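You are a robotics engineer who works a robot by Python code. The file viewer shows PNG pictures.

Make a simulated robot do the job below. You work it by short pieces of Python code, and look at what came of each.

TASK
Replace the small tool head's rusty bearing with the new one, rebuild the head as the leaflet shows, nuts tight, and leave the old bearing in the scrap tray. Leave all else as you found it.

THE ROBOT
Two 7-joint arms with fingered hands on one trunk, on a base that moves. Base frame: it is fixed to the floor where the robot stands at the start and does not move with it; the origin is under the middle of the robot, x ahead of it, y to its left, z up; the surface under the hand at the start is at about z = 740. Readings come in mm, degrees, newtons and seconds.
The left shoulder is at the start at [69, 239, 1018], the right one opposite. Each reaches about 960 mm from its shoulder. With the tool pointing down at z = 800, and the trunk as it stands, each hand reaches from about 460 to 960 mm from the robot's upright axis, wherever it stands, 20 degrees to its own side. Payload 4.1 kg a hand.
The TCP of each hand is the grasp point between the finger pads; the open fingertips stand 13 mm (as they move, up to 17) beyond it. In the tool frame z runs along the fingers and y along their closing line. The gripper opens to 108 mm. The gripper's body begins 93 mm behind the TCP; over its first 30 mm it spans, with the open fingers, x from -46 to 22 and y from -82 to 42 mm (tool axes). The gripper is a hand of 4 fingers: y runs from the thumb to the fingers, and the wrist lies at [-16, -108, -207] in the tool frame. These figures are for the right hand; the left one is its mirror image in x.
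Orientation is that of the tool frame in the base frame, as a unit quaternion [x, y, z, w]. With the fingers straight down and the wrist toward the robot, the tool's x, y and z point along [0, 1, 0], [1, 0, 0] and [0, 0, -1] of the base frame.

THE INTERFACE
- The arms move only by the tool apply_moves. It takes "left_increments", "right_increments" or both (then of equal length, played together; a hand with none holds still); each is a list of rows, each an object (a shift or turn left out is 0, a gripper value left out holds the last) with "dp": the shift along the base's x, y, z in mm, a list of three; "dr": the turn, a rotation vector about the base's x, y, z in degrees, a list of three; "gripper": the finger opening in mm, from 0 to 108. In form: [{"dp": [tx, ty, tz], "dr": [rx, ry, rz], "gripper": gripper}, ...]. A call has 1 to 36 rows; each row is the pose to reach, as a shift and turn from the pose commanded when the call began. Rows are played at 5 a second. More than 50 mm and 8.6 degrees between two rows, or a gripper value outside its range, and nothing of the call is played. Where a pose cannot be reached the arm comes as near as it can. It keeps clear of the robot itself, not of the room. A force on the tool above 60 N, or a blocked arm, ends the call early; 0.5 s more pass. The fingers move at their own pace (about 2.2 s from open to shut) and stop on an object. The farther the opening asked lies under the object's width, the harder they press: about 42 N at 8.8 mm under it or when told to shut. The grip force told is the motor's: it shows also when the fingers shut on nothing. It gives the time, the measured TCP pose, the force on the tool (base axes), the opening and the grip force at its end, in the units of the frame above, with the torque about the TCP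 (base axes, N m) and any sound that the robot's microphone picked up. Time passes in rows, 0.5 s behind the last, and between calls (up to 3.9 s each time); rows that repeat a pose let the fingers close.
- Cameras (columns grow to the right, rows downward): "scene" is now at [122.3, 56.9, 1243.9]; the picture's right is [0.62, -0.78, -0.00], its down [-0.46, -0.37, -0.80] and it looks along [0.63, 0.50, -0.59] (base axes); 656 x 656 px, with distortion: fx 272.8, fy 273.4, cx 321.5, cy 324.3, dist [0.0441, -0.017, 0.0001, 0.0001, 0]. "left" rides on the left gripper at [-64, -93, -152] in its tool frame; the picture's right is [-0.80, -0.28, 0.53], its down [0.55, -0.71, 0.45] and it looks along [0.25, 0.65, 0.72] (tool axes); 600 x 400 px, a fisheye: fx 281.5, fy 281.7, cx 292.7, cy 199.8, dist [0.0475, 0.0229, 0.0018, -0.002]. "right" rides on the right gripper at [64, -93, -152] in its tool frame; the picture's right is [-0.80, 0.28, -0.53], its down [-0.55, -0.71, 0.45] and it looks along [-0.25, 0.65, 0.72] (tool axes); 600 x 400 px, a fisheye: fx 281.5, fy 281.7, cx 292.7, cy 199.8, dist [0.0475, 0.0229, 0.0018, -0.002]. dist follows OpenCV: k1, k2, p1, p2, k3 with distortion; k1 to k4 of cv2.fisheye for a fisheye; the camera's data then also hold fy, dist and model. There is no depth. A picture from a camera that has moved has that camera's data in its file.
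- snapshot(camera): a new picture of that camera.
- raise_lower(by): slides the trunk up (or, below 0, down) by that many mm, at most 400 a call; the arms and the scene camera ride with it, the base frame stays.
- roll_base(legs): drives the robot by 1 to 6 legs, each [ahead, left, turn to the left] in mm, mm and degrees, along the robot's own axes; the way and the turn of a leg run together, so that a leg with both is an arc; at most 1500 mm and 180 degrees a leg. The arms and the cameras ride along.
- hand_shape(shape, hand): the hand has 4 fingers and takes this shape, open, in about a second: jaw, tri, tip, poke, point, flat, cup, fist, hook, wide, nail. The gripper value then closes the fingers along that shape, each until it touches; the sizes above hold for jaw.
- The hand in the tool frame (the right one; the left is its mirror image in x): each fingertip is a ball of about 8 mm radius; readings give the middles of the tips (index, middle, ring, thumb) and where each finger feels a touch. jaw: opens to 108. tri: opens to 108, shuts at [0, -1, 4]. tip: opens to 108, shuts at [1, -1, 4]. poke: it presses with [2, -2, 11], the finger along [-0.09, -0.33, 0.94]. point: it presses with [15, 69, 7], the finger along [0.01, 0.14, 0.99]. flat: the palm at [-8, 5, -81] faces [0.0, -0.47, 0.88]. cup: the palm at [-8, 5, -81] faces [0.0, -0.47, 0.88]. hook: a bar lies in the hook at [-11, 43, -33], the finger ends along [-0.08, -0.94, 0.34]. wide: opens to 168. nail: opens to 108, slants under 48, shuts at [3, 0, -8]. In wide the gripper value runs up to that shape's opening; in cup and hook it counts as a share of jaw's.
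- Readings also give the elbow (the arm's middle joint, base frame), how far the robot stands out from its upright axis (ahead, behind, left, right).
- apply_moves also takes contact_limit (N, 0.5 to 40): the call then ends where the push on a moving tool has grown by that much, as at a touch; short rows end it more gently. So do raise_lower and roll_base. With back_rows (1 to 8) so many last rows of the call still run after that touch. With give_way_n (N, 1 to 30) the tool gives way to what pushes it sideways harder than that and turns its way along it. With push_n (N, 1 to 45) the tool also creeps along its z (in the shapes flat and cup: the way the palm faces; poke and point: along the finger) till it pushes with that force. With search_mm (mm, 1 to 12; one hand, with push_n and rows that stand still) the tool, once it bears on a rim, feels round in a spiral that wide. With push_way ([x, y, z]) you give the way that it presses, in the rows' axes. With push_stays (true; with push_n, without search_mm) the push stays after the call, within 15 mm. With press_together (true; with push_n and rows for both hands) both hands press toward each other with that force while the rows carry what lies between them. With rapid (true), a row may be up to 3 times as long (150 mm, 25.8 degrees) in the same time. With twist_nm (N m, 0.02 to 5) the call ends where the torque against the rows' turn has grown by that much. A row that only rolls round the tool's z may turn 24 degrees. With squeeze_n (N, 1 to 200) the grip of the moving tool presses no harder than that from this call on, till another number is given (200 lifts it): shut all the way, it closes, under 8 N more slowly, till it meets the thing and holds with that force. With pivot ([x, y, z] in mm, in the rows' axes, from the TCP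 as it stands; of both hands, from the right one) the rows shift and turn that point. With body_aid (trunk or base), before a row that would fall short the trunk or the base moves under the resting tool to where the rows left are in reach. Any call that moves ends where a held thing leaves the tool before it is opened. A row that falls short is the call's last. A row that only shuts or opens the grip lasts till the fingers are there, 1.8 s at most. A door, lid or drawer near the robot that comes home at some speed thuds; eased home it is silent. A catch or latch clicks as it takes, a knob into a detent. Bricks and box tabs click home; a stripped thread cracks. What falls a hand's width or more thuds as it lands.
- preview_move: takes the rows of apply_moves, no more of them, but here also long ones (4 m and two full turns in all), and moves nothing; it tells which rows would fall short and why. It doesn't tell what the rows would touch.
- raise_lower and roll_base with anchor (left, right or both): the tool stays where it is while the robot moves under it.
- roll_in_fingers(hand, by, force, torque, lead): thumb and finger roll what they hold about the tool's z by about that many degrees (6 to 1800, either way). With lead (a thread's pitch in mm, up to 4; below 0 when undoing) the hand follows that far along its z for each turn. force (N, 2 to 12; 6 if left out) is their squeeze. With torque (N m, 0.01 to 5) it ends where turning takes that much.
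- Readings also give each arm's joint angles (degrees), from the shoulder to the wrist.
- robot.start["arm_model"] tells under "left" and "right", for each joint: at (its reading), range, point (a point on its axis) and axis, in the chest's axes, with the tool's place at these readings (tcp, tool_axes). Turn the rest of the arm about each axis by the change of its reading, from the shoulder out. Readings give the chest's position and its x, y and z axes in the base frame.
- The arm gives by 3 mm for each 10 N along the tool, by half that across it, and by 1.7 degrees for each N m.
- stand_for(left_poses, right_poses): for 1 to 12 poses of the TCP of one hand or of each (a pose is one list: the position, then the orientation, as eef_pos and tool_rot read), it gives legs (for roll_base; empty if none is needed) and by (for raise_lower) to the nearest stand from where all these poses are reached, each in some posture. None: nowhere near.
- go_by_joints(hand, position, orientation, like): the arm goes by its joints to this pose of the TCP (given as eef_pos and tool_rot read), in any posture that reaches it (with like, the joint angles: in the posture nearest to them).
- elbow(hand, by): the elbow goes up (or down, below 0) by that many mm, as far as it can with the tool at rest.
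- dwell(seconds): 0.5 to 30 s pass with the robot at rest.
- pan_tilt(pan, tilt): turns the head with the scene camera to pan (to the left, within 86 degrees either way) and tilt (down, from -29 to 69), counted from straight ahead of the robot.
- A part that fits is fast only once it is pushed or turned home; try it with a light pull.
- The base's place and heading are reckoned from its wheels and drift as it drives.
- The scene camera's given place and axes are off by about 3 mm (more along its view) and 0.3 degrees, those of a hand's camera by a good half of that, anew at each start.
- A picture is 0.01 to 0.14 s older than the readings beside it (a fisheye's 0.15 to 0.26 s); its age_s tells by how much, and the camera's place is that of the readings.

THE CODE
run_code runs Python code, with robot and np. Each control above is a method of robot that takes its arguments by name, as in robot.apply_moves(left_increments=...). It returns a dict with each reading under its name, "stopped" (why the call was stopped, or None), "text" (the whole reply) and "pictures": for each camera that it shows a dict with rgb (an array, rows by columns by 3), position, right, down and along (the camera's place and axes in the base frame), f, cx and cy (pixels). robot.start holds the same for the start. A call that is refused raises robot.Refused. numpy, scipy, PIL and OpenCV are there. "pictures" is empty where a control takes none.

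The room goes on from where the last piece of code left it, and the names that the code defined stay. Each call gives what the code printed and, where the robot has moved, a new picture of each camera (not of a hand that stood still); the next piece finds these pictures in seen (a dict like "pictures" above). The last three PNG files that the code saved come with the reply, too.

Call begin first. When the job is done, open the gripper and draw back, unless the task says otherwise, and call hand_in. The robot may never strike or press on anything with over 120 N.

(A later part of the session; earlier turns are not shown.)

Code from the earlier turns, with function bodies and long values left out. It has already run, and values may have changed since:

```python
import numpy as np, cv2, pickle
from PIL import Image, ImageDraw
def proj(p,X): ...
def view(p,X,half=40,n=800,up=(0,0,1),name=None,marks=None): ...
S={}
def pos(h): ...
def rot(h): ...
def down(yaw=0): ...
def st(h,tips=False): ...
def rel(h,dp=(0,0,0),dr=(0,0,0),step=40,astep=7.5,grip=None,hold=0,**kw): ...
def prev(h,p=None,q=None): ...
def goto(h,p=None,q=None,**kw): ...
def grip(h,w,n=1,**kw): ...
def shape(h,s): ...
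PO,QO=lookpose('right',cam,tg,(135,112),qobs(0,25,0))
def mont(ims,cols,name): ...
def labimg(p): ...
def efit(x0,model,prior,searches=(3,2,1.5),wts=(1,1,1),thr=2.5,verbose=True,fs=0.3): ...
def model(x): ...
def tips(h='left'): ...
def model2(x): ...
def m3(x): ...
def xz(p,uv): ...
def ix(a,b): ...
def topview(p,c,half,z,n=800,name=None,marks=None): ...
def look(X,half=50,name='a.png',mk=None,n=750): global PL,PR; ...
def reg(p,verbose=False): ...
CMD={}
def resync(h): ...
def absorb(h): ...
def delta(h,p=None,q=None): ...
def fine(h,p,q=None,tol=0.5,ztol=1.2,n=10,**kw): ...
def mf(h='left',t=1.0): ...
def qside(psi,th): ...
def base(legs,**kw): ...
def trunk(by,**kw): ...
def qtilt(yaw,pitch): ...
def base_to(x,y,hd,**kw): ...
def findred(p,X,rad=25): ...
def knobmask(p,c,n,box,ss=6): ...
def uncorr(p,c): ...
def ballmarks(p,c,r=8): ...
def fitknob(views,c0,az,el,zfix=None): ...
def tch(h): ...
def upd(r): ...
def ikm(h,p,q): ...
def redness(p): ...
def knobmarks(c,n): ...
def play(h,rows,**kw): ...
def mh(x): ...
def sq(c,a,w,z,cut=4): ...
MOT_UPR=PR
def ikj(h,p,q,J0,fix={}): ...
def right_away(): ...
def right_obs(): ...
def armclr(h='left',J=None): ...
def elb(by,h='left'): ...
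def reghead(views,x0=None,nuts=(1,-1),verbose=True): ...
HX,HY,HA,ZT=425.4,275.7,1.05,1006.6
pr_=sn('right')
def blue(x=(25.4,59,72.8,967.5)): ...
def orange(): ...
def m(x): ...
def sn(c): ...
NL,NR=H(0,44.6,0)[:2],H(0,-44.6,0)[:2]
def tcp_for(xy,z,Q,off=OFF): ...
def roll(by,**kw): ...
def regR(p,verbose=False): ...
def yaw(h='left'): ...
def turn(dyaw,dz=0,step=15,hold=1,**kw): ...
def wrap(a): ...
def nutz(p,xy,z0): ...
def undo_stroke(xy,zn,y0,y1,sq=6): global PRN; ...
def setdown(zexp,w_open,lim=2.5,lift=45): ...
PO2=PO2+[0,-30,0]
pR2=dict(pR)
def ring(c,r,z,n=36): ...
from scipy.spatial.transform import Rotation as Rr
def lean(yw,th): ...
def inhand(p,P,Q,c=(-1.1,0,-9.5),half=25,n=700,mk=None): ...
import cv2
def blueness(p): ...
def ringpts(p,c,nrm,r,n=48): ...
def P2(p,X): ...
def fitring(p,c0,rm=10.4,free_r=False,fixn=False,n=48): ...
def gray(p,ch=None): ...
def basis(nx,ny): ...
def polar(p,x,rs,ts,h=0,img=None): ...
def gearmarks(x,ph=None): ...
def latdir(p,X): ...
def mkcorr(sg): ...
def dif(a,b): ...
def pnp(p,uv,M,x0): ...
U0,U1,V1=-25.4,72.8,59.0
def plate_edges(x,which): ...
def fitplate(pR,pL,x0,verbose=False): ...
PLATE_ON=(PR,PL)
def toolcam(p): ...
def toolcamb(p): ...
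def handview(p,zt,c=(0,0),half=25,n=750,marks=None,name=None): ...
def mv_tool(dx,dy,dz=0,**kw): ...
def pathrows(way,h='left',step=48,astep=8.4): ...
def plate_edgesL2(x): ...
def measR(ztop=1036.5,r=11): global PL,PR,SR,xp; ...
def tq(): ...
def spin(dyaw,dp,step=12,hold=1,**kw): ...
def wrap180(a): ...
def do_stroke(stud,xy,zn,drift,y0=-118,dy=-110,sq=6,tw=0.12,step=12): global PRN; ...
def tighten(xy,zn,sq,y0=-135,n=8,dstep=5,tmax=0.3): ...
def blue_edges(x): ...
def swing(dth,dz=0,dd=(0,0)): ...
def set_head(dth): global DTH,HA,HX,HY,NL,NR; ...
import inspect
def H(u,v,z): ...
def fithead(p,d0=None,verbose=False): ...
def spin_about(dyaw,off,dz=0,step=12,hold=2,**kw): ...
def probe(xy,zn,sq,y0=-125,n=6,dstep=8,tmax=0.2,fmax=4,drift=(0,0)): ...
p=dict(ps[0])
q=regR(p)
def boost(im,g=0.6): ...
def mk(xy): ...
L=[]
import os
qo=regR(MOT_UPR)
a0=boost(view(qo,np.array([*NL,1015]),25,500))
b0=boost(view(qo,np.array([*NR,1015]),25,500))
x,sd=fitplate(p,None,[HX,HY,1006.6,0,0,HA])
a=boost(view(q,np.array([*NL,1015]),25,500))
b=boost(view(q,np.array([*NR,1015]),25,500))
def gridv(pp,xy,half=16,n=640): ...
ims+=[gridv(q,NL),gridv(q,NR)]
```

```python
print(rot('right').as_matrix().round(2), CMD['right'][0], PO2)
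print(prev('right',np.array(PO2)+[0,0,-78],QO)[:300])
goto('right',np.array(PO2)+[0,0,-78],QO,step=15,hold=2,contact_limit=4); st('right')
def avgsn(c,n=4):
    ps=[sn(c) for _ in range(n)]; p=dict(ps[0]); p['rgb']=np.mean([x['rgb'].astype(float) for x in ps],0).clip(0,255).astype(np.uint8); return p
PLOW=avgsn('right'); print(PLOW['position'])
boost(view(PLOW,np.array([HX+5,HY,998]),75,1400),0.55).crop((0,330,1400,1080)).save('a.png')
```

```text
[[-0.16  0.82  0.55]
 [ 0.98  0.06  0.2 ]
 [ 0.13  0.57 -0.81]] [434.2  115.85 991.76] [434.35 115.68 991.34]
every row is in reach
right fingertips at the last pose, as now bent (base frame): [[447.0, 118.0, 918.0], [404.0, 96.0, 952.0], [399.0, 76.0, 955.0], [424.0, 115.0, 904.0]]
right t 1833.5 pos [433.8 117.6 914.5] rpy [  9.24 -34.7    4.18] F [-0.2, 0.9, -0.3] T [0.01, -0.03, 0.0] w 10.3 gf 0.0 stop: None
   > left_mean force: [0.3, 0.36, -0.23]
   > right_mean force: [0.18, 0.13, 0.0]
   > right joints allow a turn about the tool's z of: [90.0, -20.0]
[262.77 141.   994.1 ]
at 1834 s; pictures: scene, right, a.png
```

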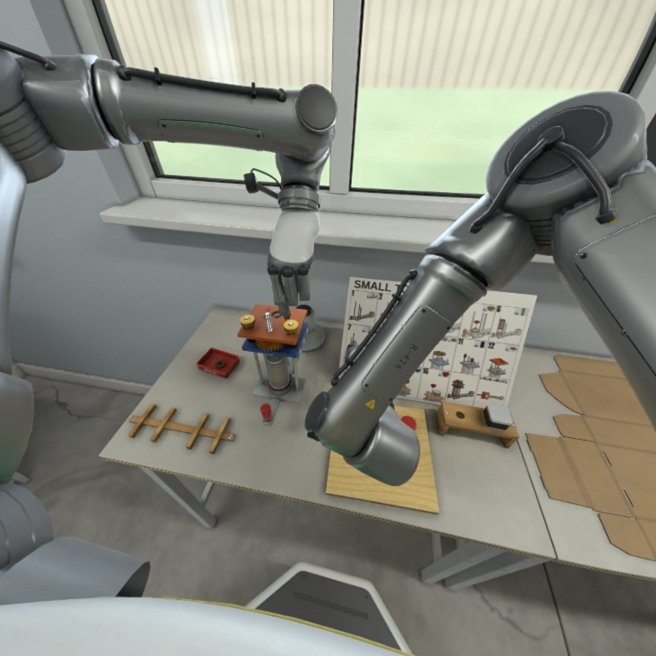

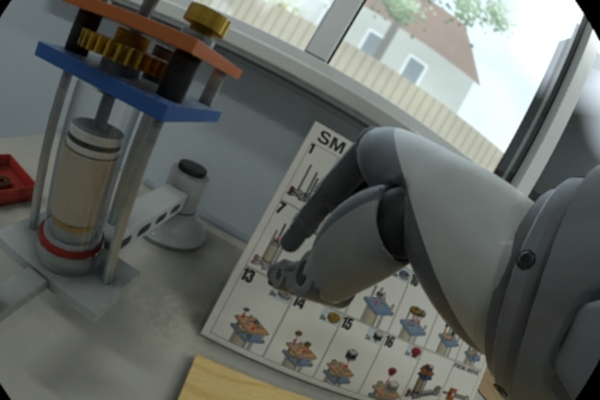

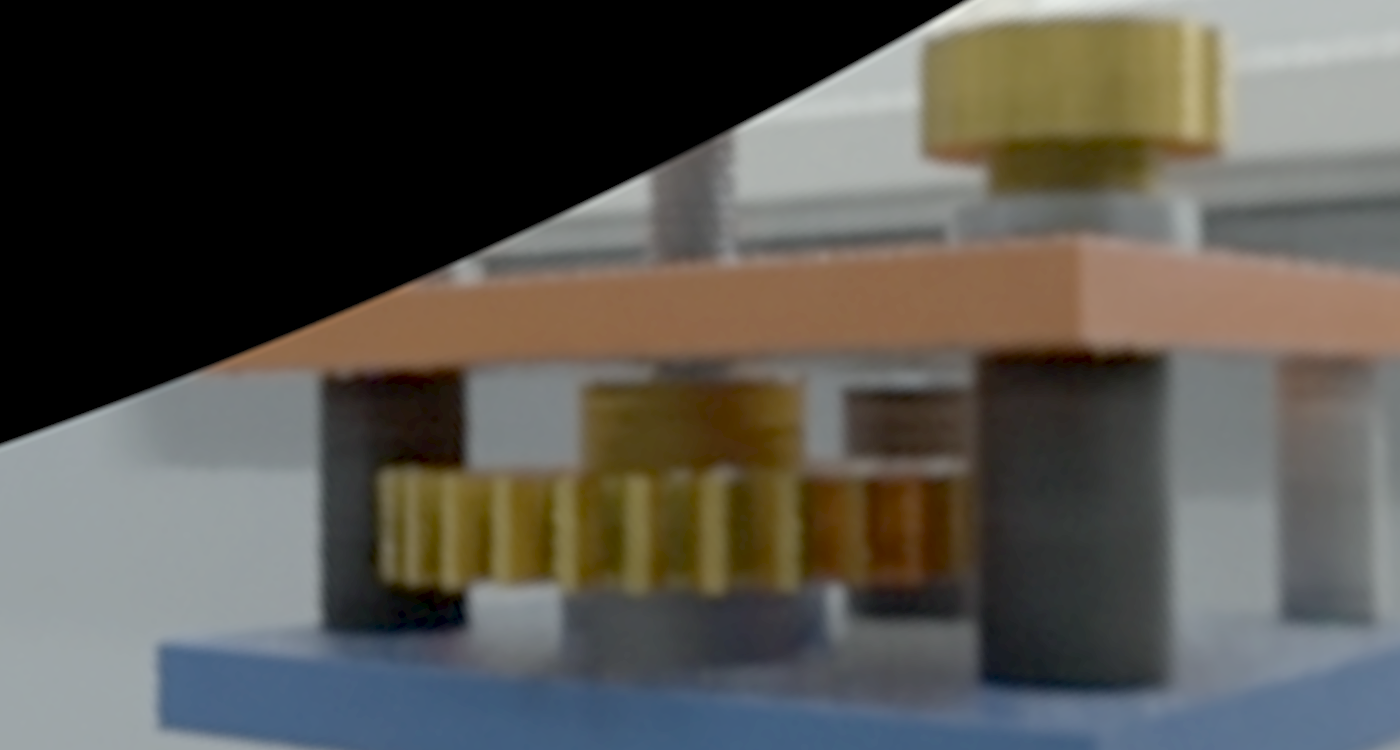

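```python
def campose(camxyz,Q): return np.array(camxyz)-Q.apply([64,-93,-152])
for dyaw,up in [(-20,12),(-30,12),(-38,12),(-25,20)]:
    b=np.radians(220+dyaw); cam=np.array([HX+200*np.cos(b),HY+200*np.sin(b),1003])
    d=-np.array([np.cos(b),np.sin(b),0]); ax=np.cross(d,[0,0,1])
    Q=Rr.from_rotvec(np.radians(up)*ax)*Rr.from_euler('z',dyaw,degrees=True)*QO
    P=campose(cam,Q); print(dyaw,up,P.round(0),'wrist',(P+Q.apply([-16,-108,-207])).round(0),prev('right',P,Q)[:250].replace('\n',' | '))
```

```text
-20 12 [402. 131. 950.] wrist [ 176.  132. 1011.] every row is in reach | right fingertips at the last pose, as now bent (base frame): [[413.0, 128.0, 957.0], [360.0, 120.0, 980.0], [349.0, 103.0, 979.0], [395.0, 134.0, 939.0]]
-30 12 [377. 138. 950.] wrist [ 155.  178. 1011.] right hand would fall short: row 5 (row 5: the arm would meet the robot's body; short by 16.0 mm and 8.0 degrees; the last pose is in reach with the trunk moved by 50.0 mm; with body_aid the robot looks for a place from which the rows are in reach) | r
-38 12 [358. 146. 950.] wrist [ 144.  217. 1011.] right hand would fall short: row 5, 6 (row 5: the arm would meet the robot's body; short by 17.0 mm and 8.0 degrees; the last pose is in reach with the trunk moved by 150.0 mm; with body_aid the robot looks for a place from which the rows are in reac
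-25 20 [395. 135. 968.] wrist [164. 155. 999.] right hand would fall short: row 4, 5 (row 4: the arm would meet the robot's body; short by 9.0 mm and 4.0 degrees; another posture of the arm reaches the last pose; with body_aid the robot looks for a place from which the rows are in reach) | right fi
at 1834 s; pictures: scene
```

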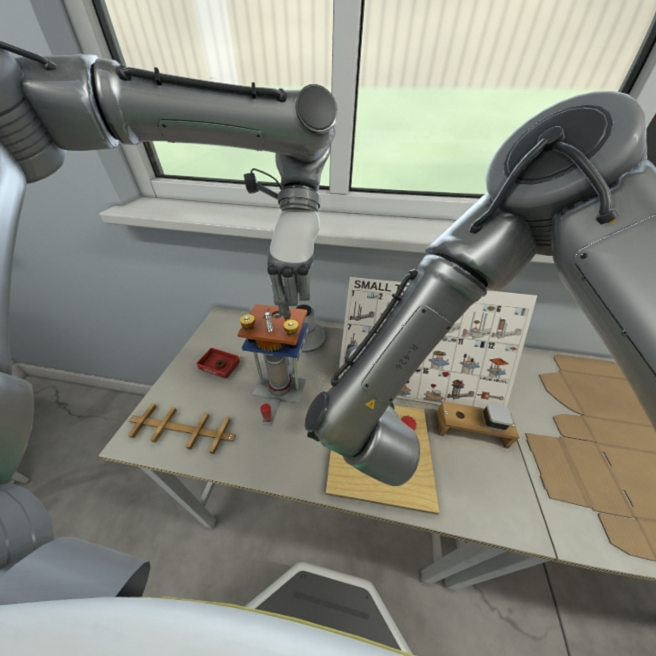

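```python
dyaw,up=-20,12
b=np.radians(220+dyaw); cam=np.array([HX+200*np.cos(b),HY+200*np.sin(b),1003])
d=-np.array([np.cos(b),np.sin(b),0]); ax=np.cross(d,[0,0,1])
QF=Rr.from_rotvec(np.radians(up)*ax)*Rr.from_euler('z',dyaw,degrees=True)*QO; PF=campose(cam,QF)
goto('right',PF,QF,step=15,hold=2,contact_limit=4); st('right')
PFR=avgsn('right'); print(PFR['position'])
boost(view(PFR,np.array([HX,HY,998]),70,1400),0.55).crop((0,280,1400,1120)).save('a.png')
```

```text
right t 1837.0 pos [401.9 131.  951.3] rpy [ 19.01 -44.02 -21.75] F [0.1, 0.2, 0.1] T [-0.03, -0.01, 0.0] w 10.3 gf 0.0 stop: None
   > left_mean force: [0.11, 0.06, -0.01]
   > right_mean force: [-0.34, -0.18, -0.26]
   > right joints allow a turn about the tool's z of: [100.0, 0.0]
[ 235.31  206.18 1005.94]
at 1837 s; pictures: scene, right, a.png
```

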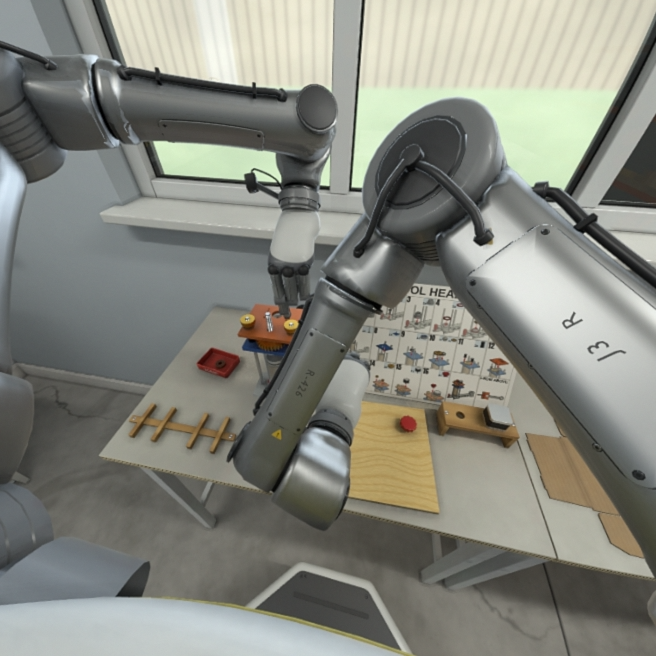

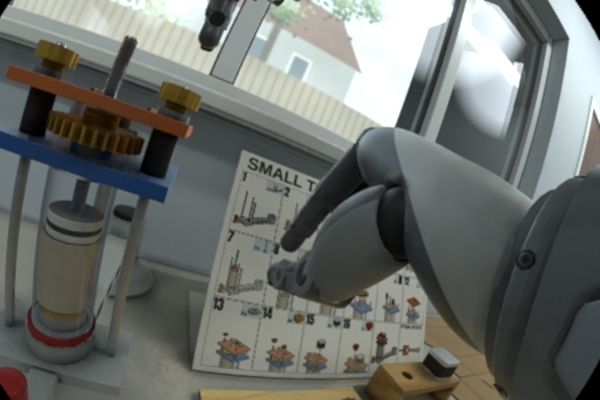

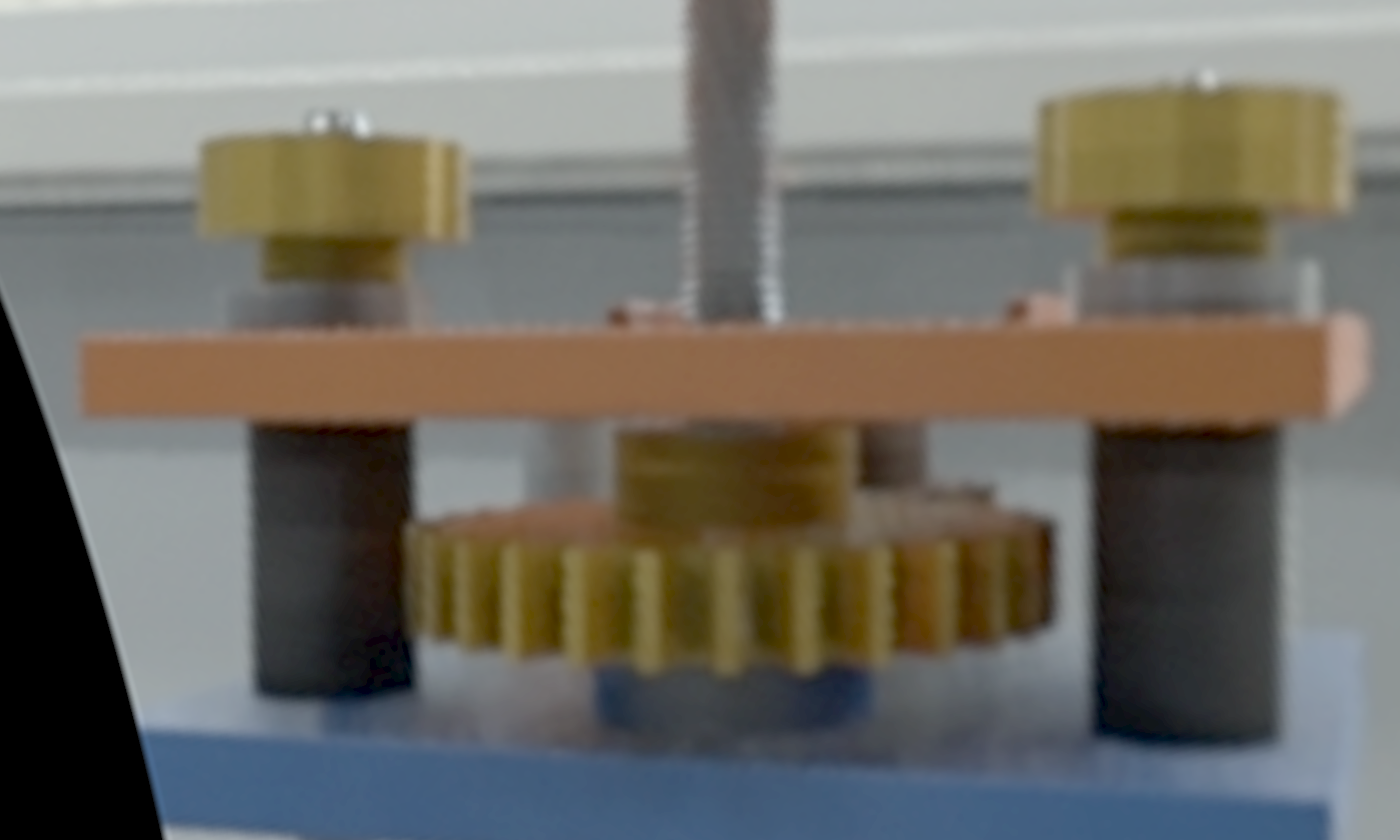

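```python
def vplane(p,xy,half=22,z0=960,z1=1036,s=14,g=0.6):
    d=np.array(xy)-p['position'][:2]; d/=np.linalg.norm(d); r=np.array([d[1],-d[0],0])
    W=int(2*half*s); Hh=int((z1-z0)*s)
    u=(np.arange(W)+.5)/s-half; z=z1-(np.arange(Hh)+.5)/s
    X=np.array([xy[0],xy[1],0])+u[None,:,None]*r+z[:,None,None]*np.array([0,0,1.])
    U=np.array(proj(p,X.reshape(-1,3))).reshape(Hh,W,2).astype(np.float32)
    im=np.array(boost(cv2.remap(p['rgb'],U[...,0],U[...,1],cv2.INTER_CUBIC),g))
    for k in range(int(z0)+1,int(z1)):
        y=int((z1-k)*s); im[y,:(18 if k%5==0 else 7)]=(0,255,0); im[y,-(18 if k%5==0 else 7):]=(0,255,0)
    return Image.fromarray(im)
lat=latdir(PFR,np.array([HX,HY,0]))
a=vplane(PFR,NL+lat*3); b=vplane(PFR,NR+lat*3)
mont([a,b],2,'a.png')
```

```text
at 1837 s; pictures: a.png
```

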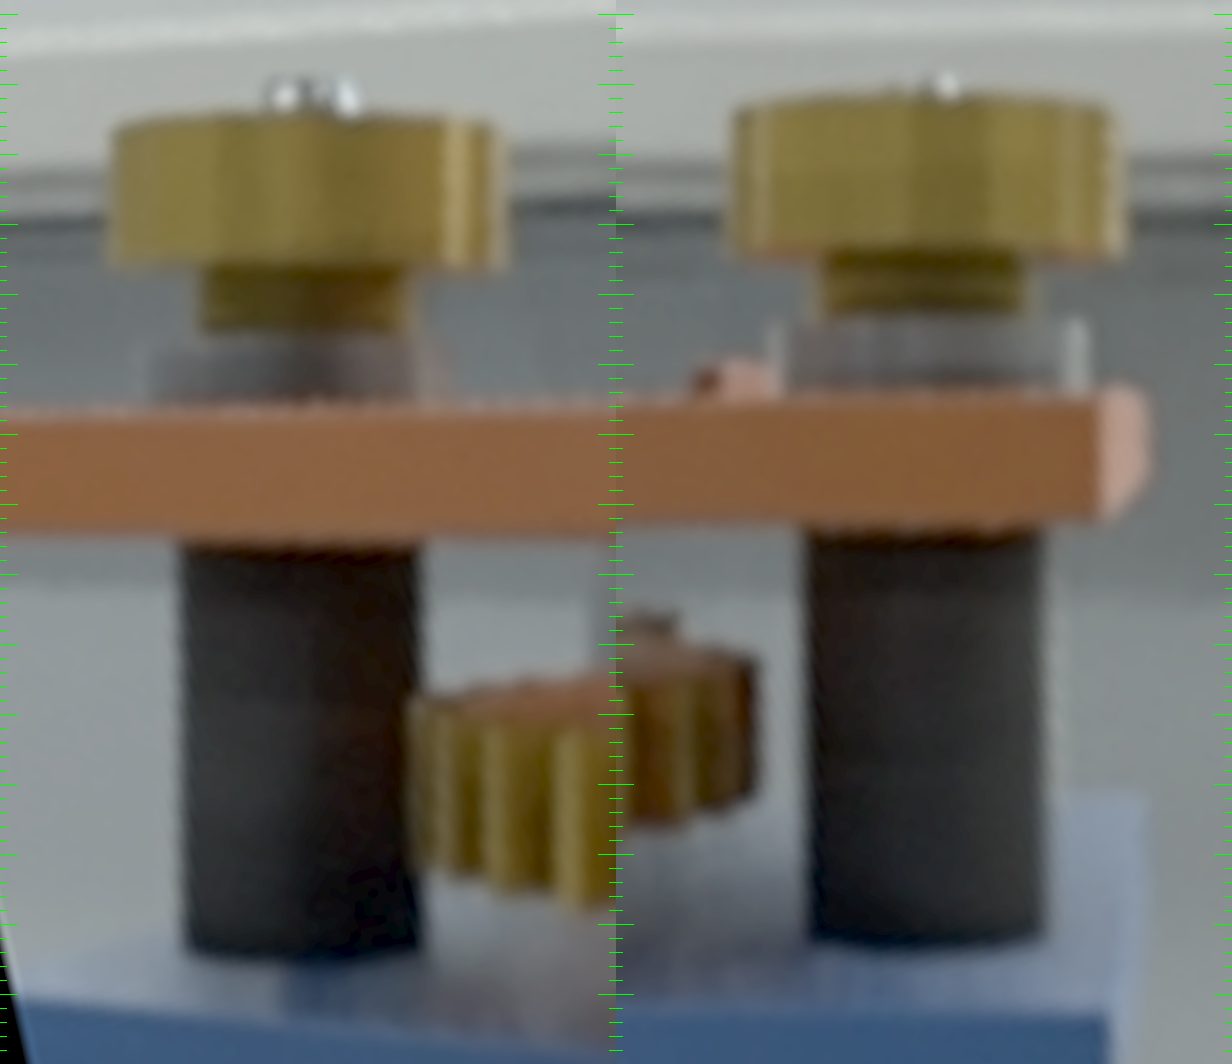

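```python
def camR(p): return np.array([p['right'],p['down'],p['along']],float).T
Rct=rot('right').as_matrix().T@camR(PFR); tct=rot('right').inv().apply(PFR['position']-pos('right'))
Q0=Rr.from_matrix(camR(MOT_UPR)@Rct.T); P0=MOT_UPR['position']-Q0.apply(tct)+np.array([0,1.2,0]); print(P0,Q0.as_euler('xyz',degrees=True),tct)
goto('right',np.array(PO2),QO,step=25,hold=0)
print(prev('right',P0,Q0)[:100])
goto('right',P0,Q0,step=15,hold=2,contact_limit=4); fine('right',P0,Q0,tol=0.5,n=3); st('right')
PS=avgsn('right',6); print(PS['position'],MOT_UPR['position'])
set_head(0); Xo=np.array([HX,HY,1000]); A=boost(view(MOT_UPR,Xo,70,750))
set_head(-0.3); Xn=np.array([HX,HY,1000]); B=boost(view(PS,Xn,70,750))
mont([A,B],2,'a.png')
```

```text
[434.11 147.92 991.76] [144.91  -7.67  99.8 ] [  61.78  -93.34 -154.47]
every row is in reach
right fingertips at the last pose, as now bent (base frame): [[447.0, 150.0, 9
right t 1842.6 pos [434.2 147.7 991.3] rpy [  9.19 -34.71   4.37] F [-0.2, -0.4, -0.1] T [0.02, 0.03, -0.04] w 10.3 gf 0.1 stop: None
   > right joints allow a turn about the tool's z of: [90.0, -30.0]
[ 260.58  171.89 1072.49] [ 262.58  169.38 1072.1 ]
at 1843 s; pictures: scene, right, a.png
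```

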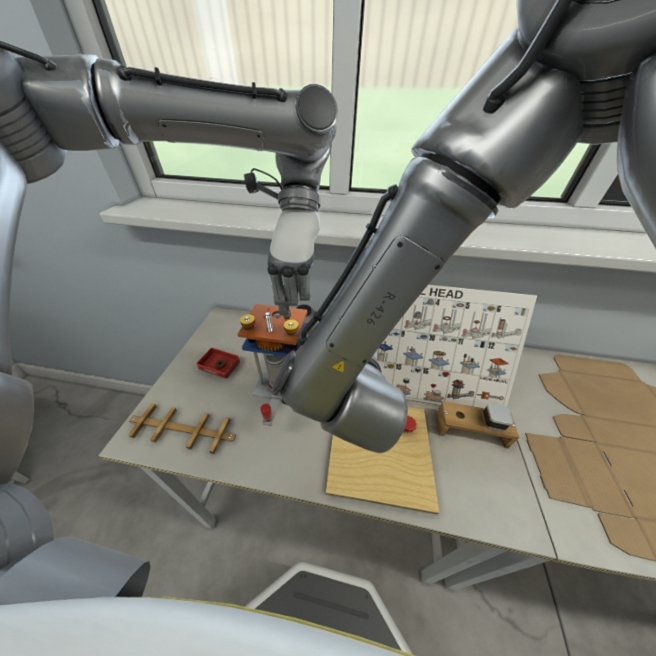

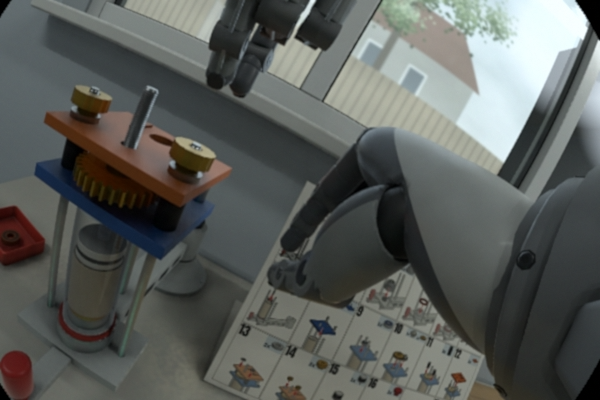

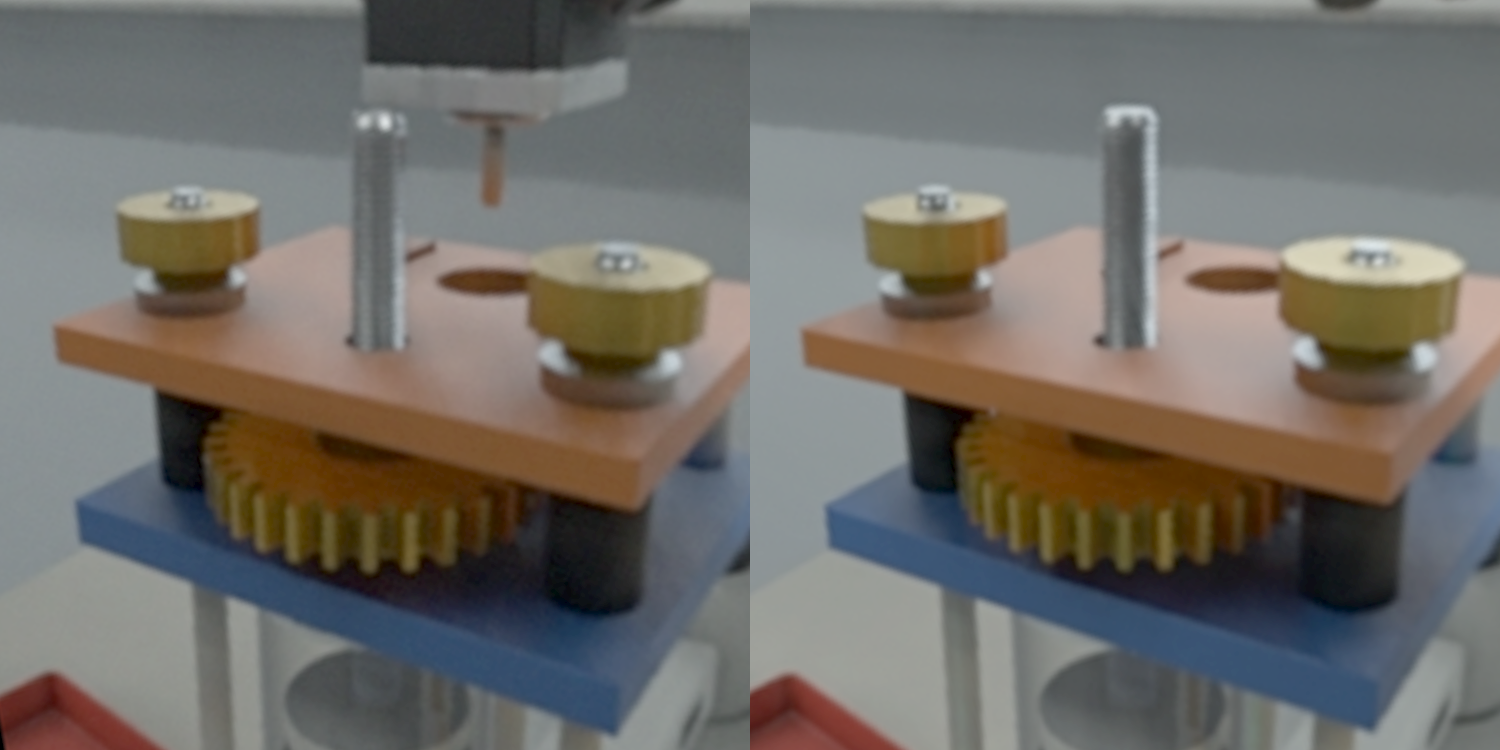

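```python
def patchshift(pa,Xa,pb,Xb,half=7,n=140):
    A=np.array(view(pa,Xa,half,n)).astype(np.float32); B=np.array(view(pb,Xb,half*1.4,int(n*1.4))).astype(np.float32)
    def feat(I):
        I=np.log(I+15); I=cv2.GaussianBlur(I,(0,0),3)
        return np.concatenate([cv2.Sobel(I,cv2.CV_32F,0,1),cv2.Sobel(I,cv2.CV_32F,1,0)],2)
    FA,FB=feat(A)[6:-6,6:-6],feat(B)
    R=sum(cv2.matchTemplate(FB[...,k].copy(),FA[...,k].copy(),cv2.TM_CCORR) for k in range(6))
    N=np.sqrt(sum(cv2.matchTemplate((FB[...,k]**2).copy(),np.ones(FA.shape[:2],np.float32),cv2.TM_CCORR) for k in range(6))*(FA**2).sum())
    R=R/N; y,x=np.unravel_index(R.argmax(),R.shape); c=(R.shape[0]-1)/2; s=n/(2*half)
    return np.round([(x-c)/s,-(y-c)/s,R.max()],2)
feats={'blue L corner':(-25.4,59.2,963),'blue R corner':(-25.4,-59.2,963),'spacer L bot':(-8,42,968),'spacer R bot':(-8,-49,968),
 'orange L corner':(U0,V1,1002.6),'orange R corner':(U0,-V1,1002.6),'washer L':(0,44.6,1009),'washer R':(0,-44.6,1009),'nut L':(0,44.6,1021),'nut R':(0,-44.6,1021),'hole':(45.5,5,1006.6),'rod top':(0,0,1047)}
def diffreport(pb,dth):
    for ref in (MOT_UPR,):
        for k,f in feats.items():
            set_head(0); Xa=H(*f); set_head(dth); Xb=H(*f)
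            print('%-16s'%k,patchshift(ref,Xa,pb,Xb,half=16 if k[:3]=='nut' else 12 if k[:3] in('was','spa') else 8,n=200))
diffreport(PS,-0.3)
set_head(0); ims=[gridv(MOT_UPR,NL),gridv(MOT_UPR,NR)]
set_head(-0.3); ims+=[gridv(PS,NL),gridv(PS,NR)]
mont(ims,2,'a.png')
```

```text
blue L corner    [-0.08 -0.88  0.98]
blue R corner    [0.56 0.56 0.85]
spacer L bot     [ 0.6  -0.36  0.87]
spacer R bot     [0.84 0.6  0.94]
orange L corner  [-0.4  -0.56  0.98]
orange R corner  [0.16 0.72 0.95]
washer L         [-0.6  -0.48  0.95]
washer R         [0.36 0.84 0.92]
nut L            [-0.48 -0.48  0.94]
nut R            [0.32 0.8  0.92]
hole             [-0.16  0.32  0.99]
rod top          [0.08 1.04 0.64]
at 1843 s; pictures: a.png
```

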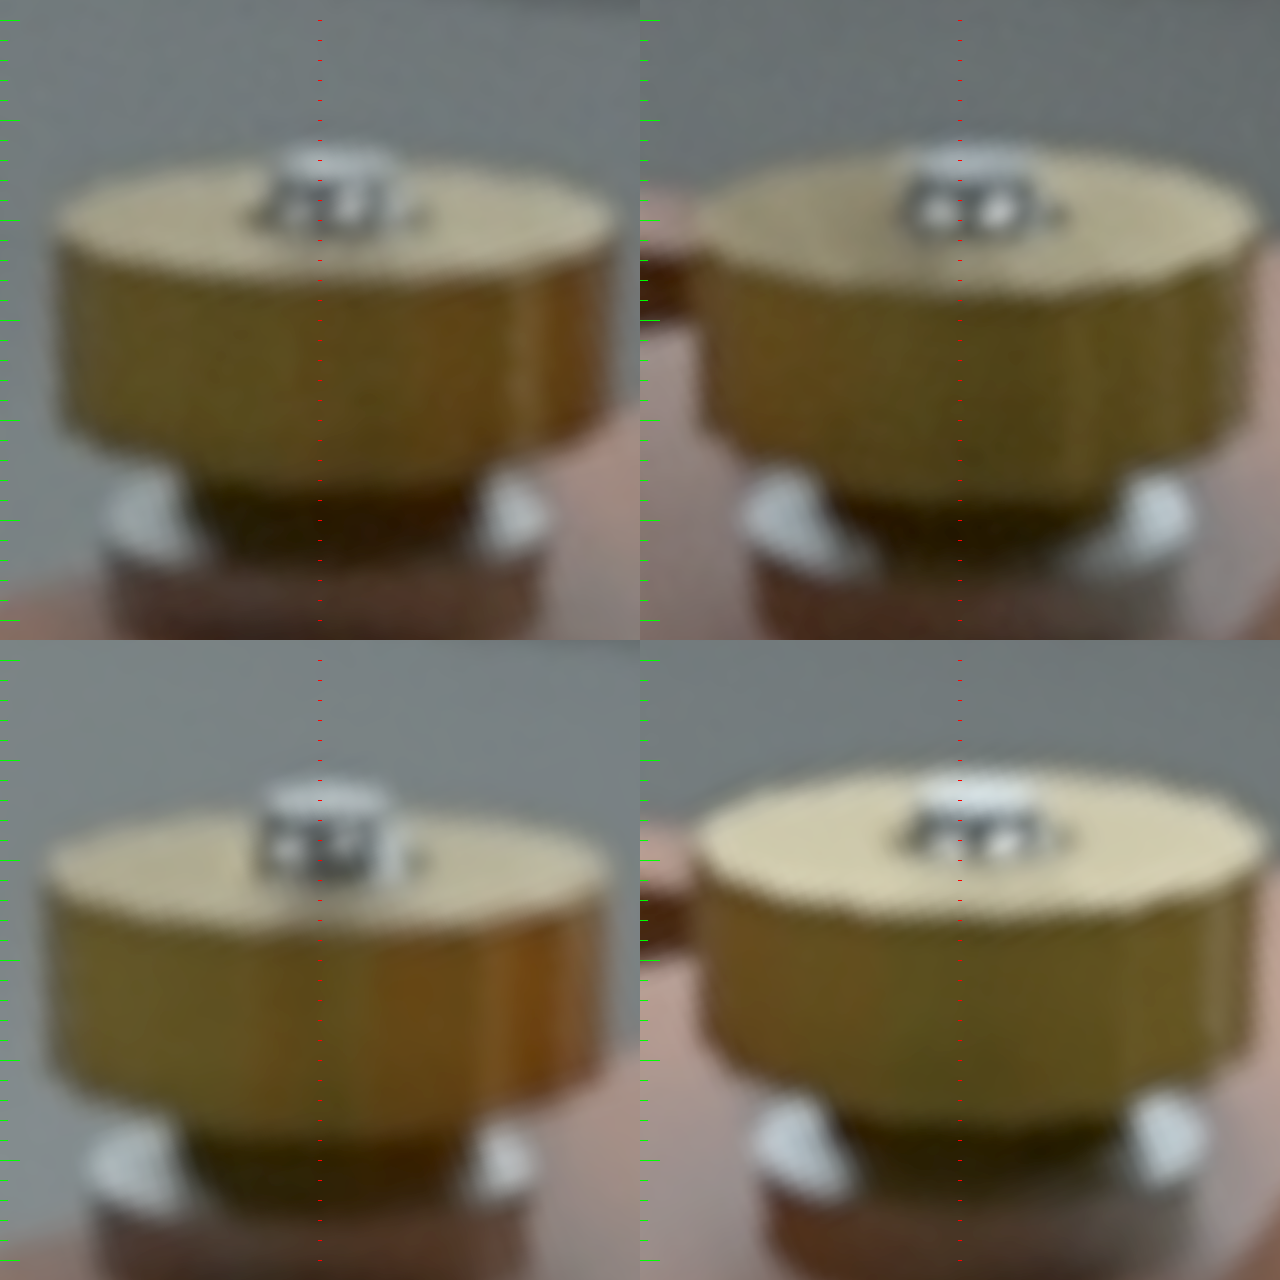

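```python
goto('right',np.array(PO2),QO,step=20,hold=1)
c=CMD['left'][0]; y=yaw('left')
rows=pathrows([((c[0],c[1],1085),y),((NL[0],NL[1]-0.5,1085),-205),((NL[0],NL[1]-0.5,1045),-205,25)])
play('left',rows+[rows[-1]]); st('left')
fine('left',np.array([NL[0]-0.2,NL[1]-0.5,1024.6]),down(-205),tol=0.6,n=3); st('left')
p=sn('left'); q=regR(sn('right')); print(nutz(q,NR,1027.5),nutz(q,NL,1026.3))
mont([handview(p,-1.6,half=25,marks=[(0.4,-0.8)]),boost(view(q,np.array([*NL,1025]),45,750))],2,'a.png')
```

```text
left t 1845.6 pos [ 424.7  322.8 1045.8] rpy [  0.06   0.1  154.68] F [0.5, 0.0, 0.5] T [0.03, 0.01, 0.0] w 33.7 gf 0.0 stop: None
   > left joints allow a turn about the tool's z of: [50.0, -150.0]
left t 1848.0 pos [ 425.1  322.1 1025. ] rpy [  0.06   0.1  155.25] F [-0.5, -0.7, -0.3] T [0.02, 0.01, 0.0] w 33.7 gf 0.2 stop: None
   > left joints allow a turn about the tool's z of: [50.0, -140.0]
1027.937295936006 1026.5906167382561
at 1848 s; pictures: scene, right, left, a.png
```

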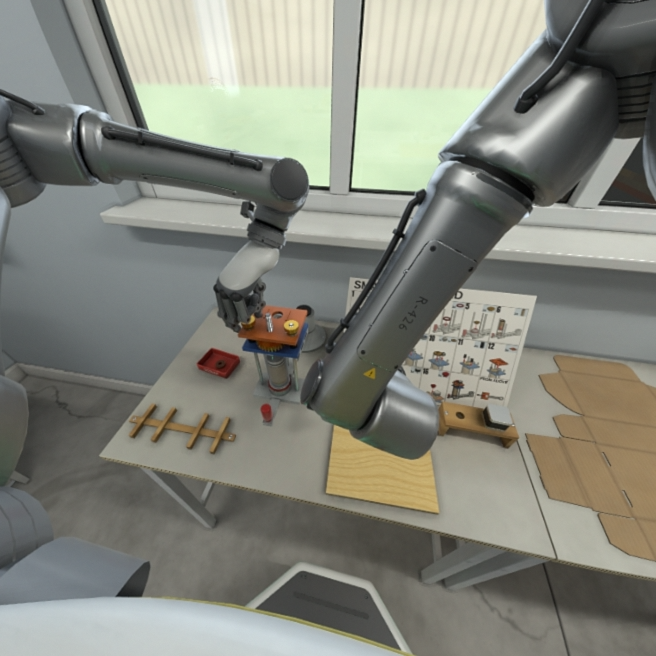

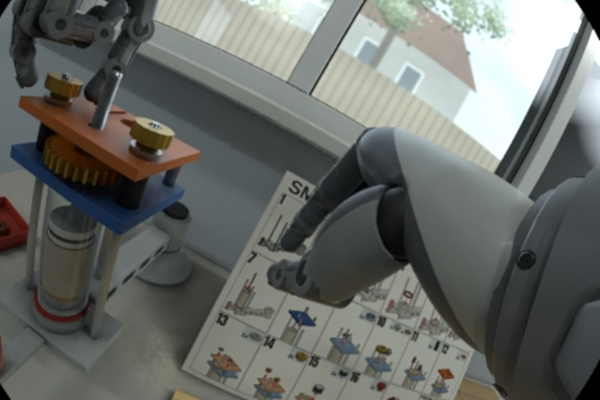

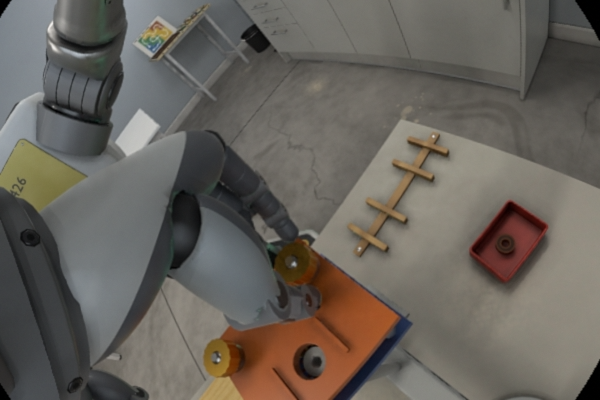

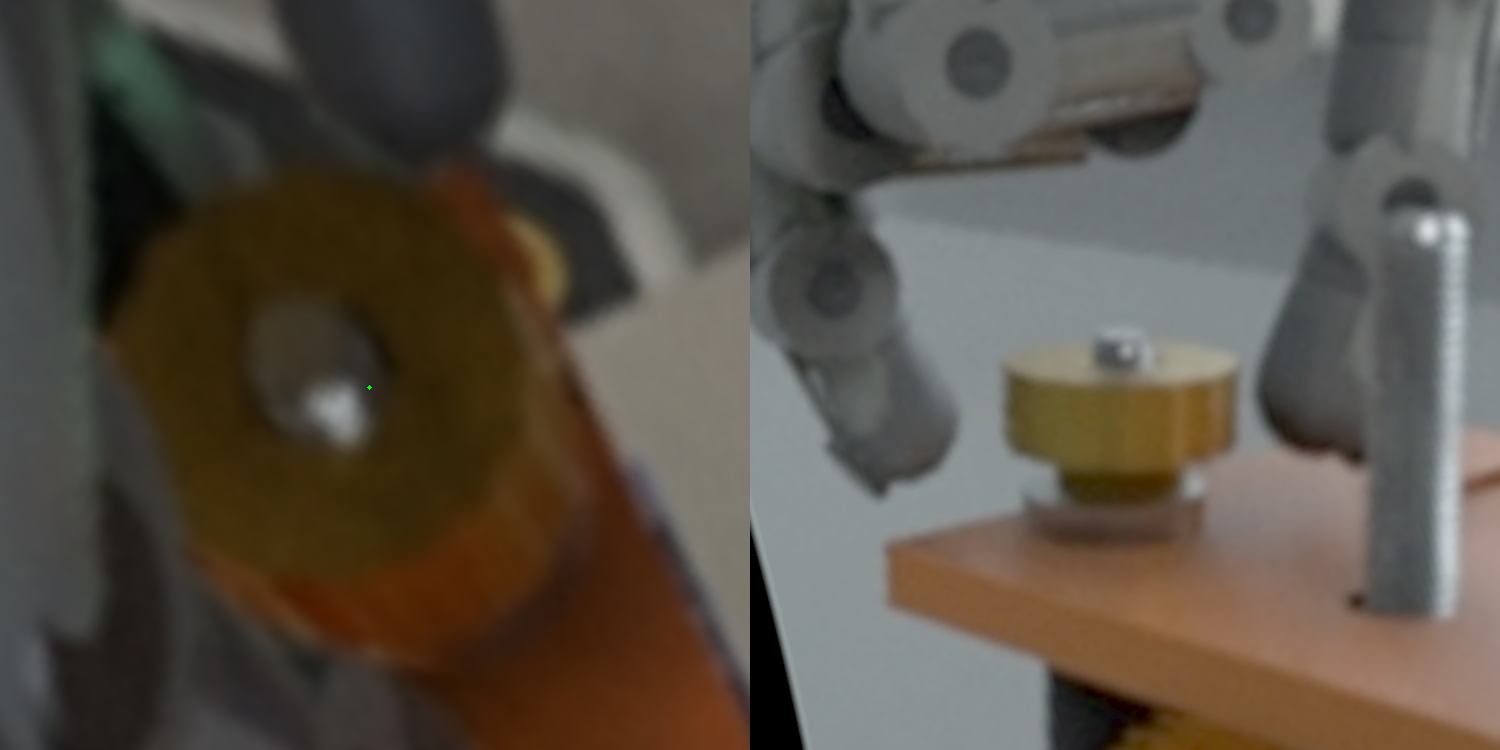

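```python
mv_tool(3.0,0); p0=sn('left'); print(pos('left'),CMD['left'][0])
def steps(n,dstep,sq,tmax=0.25,fmax=4,drift=(0,0),dz=0.0):
    grip('left',0,n=3,squeeze_n=sq); print('grip',S['left_gripper_width'],S['left_mean force'],tq(),tch('left'))
    pics=[sn('left')]
    for k in range(n):
        spin(dstep,(drift[0],drift[1],dz),hold=3)
        T=tq(); F=S['left_mean force']; print('yaw %.1f'%yaw('left'),'Tz %.2f'%T[2],'F',F,'w',S['left_gripper_width'],'gf',S['left_gripper_force'],tch('left'))
        if abs(T[2])>tmax or np.hypot(F[0],F[1])>fmax: break
    pics.append(sn('left')); return pics
pics=[p0]+steps(8,9,8,dz=0.03)
grip('left',36,n=2)
q=regR(sn('right')); print(nutz(q,NR,1027.5),nutz(q,NL,1026.5))
mont([handview(p,-1.6,half=25,n=500,marks=[(0.4,-0.8)]) for p in pics],3,'a.png')
```

```text
[ 424.5  319.3 1024.7] [ 423.54  318.59 1025.12]
grip 23.0 [-0.37, -0.2, 0.52] [ 0.04 -0.02 -0.01] [[0.5, 14.4, 3.9], [-0.9, -13.1, 3.1]]
yaw 164.0 Tz -0.05 F [-2.21, -1.78, 0.34] w 23.4 gf 8.1 [[-1.7, 13.5, 4.0], [-1.0, -13.8, 3.3]]
yaw 172.6 Tz -0.09 F [-1.29, -3.67, -0.07] w 23.8 gf 8.3 [[-1.9, 13.0, 4.8], [-2.2, -13.9, 2.7]]
yaw -178.2 Tz -0.13 F [-0.1, -4.84, 0.53] w 21.3 gf 8.2 [[-0.6, 12.4, 4.0], [-1.9, -15.4, 4.0]]
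1027.5179033484706 1026.2862228029387
at 1856 s; pictures: scene, left, a.png
```

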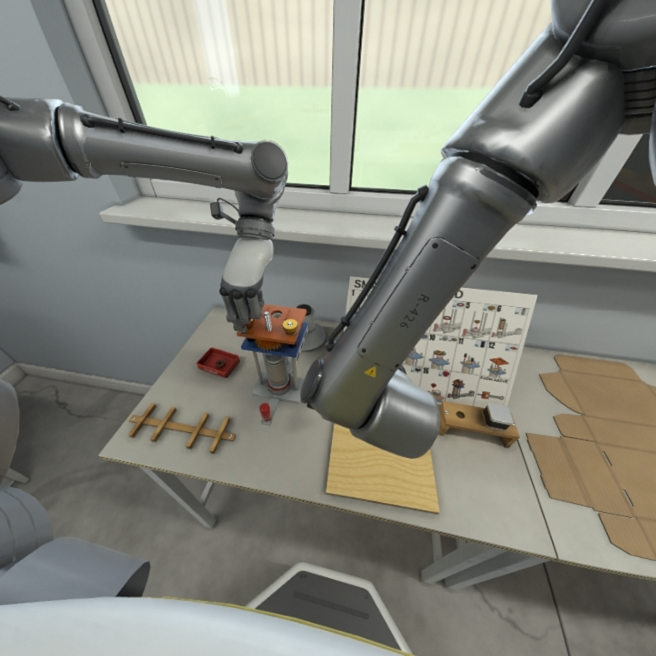

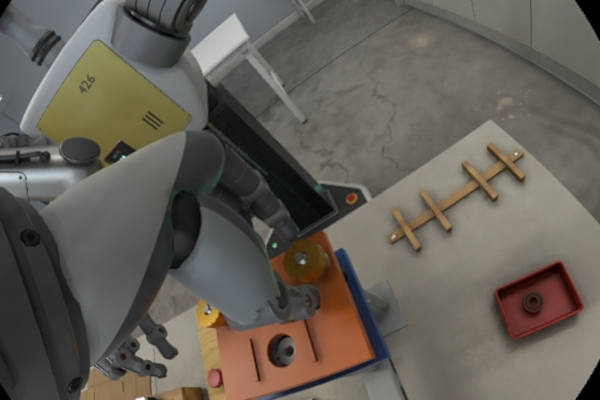

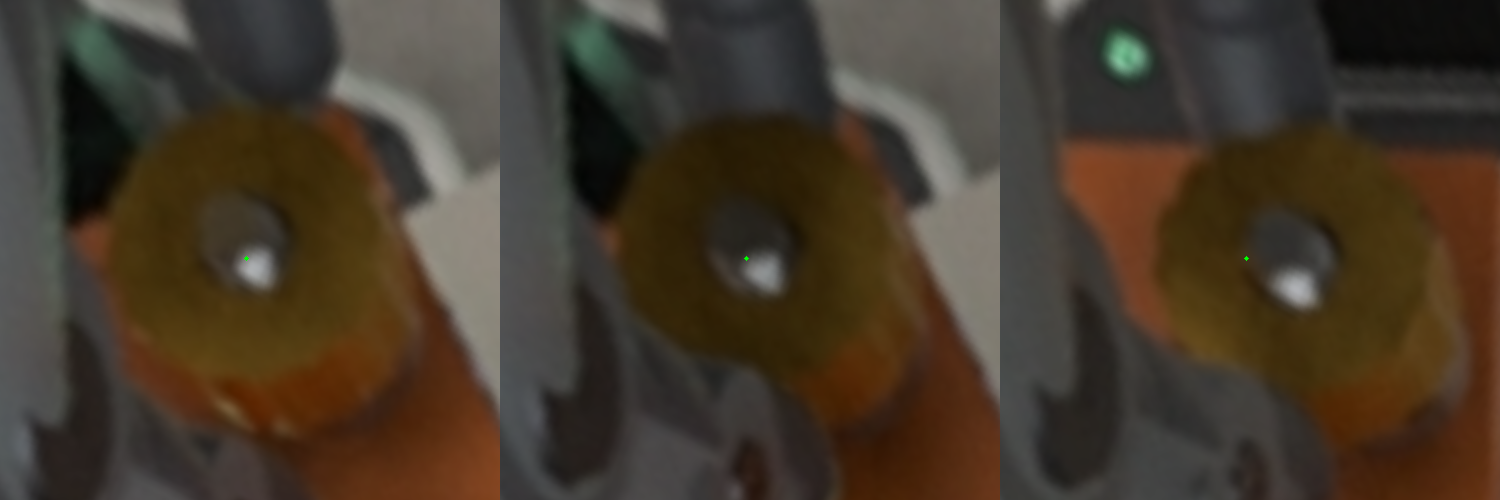

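```python
rel('left',(0,0,65)); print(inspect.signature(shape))
shape('tri','left') if list(inspect.signature(shape).parameters)[0] in ('s','sh','shape','name') else shape('left','tri')
grip('left',36,n=3); st('left',True)
p=sn('left'); labimg(p); print(efit([HX,HY,1007,HA],lambda x:[(p,*plate_edgesL2(x))],(3,3,3,1),searches=(7,4,1.5)))
q=regR(sn('right')); 
boost(view(q,np.array([HX+10,HY,1040]),100,900,marks=[np.array([*NL,1030]),np.array([*NR,1030]),np.array([HX,HY,1048])])).save('a.png')
```

```text
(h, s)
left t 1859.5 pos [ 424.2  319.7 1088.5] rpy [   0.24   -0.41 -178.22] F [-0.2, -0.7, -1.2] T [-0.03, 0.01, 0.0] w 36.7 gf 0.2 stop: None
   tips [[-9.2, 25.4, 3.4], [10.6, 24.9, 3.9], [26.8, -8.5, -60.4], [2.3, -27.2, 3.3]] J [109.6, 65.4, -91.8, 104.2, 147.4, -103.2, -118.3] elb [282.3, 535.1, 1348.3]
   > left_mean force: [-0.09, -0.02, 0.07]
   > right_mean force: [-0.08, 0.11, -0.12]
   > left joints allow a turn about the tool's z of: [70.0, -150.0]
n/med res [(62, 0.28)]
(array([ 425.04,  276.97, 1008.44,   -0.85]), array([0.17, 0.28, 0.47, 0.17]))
at 1860 s; pictures: scene, left, a.png
```

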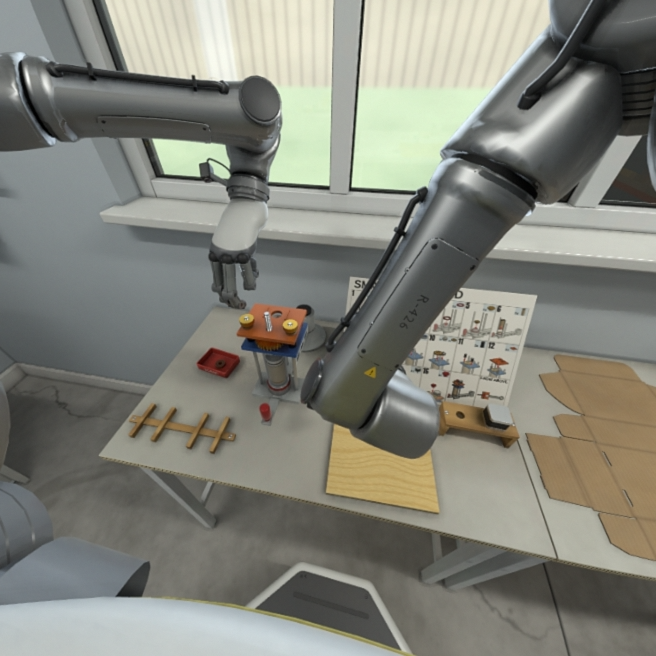

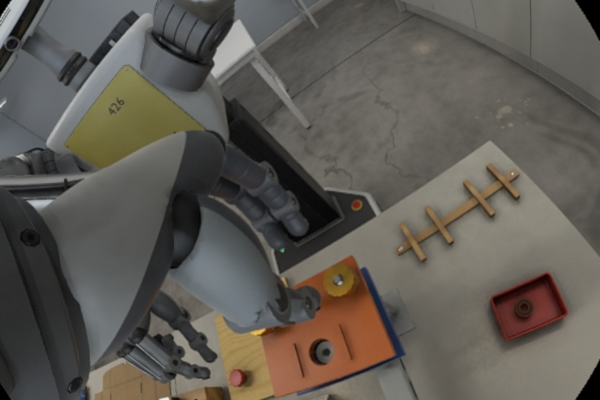

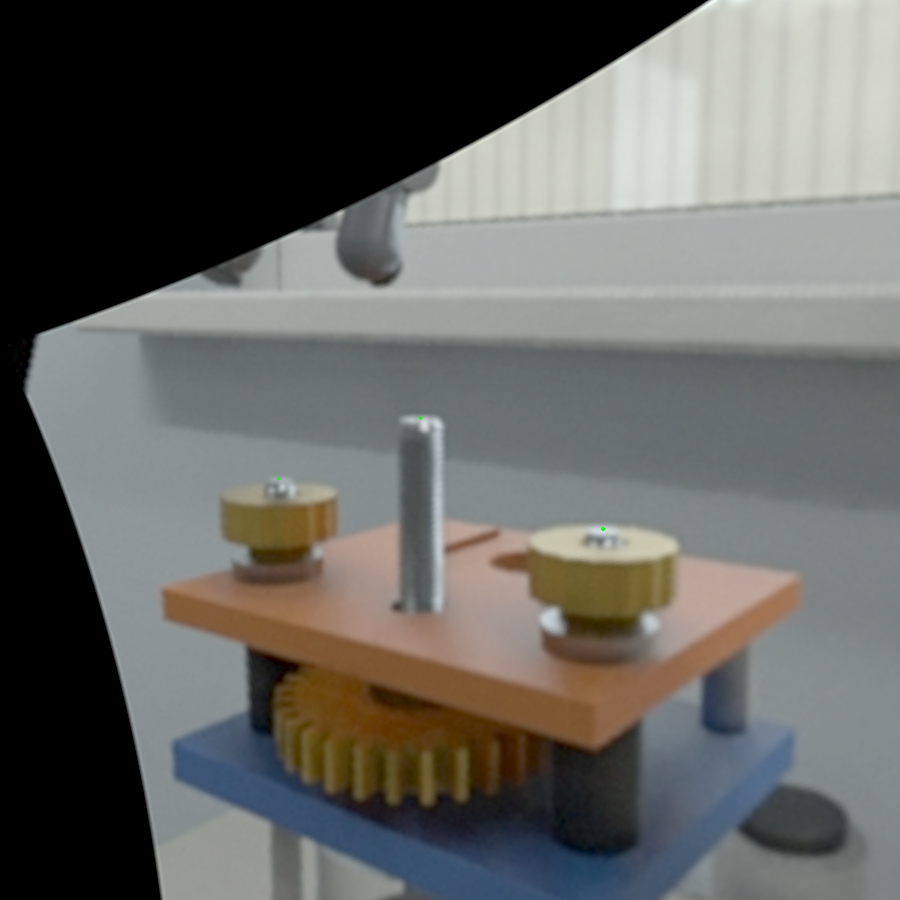

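```python
turn(wrap180(-205-yaw('left')),step=15,hold=0)
goto('left',np.array([424.3,320.0,1045]),down(-205),step=25)
goto('left',np.array([424.3,320.0,1025.0]),down(-205),step=7,contact_limit=3,hold=2); st('left')
p=sn('left'); q=regR(sn('right'))
mont([handview(p,-1.6,half=25,marks=[(0.7,0.2)]),boost(view(q,np.array([*NL,1025]),45,750))],2,'a.png')
```

```text
left t 1862.7 pos [ 425.2  319.5 1025.4] rpy [ -0.03  -0.25 154.78] F [0.4, 0.8, 0.3] T [0.02, 0.02, 0.01] w 36.6 gf 0.1 stop: None
   > left_mean force: [-0.13, 0.2, -0.24]
   > right_mean force: [0.2, -0.05, 0.29]
   > left joints allow a turn about the tool's z of: [50.0, -150.0]
at 1863 s; pictures: scene, left, a.png
```

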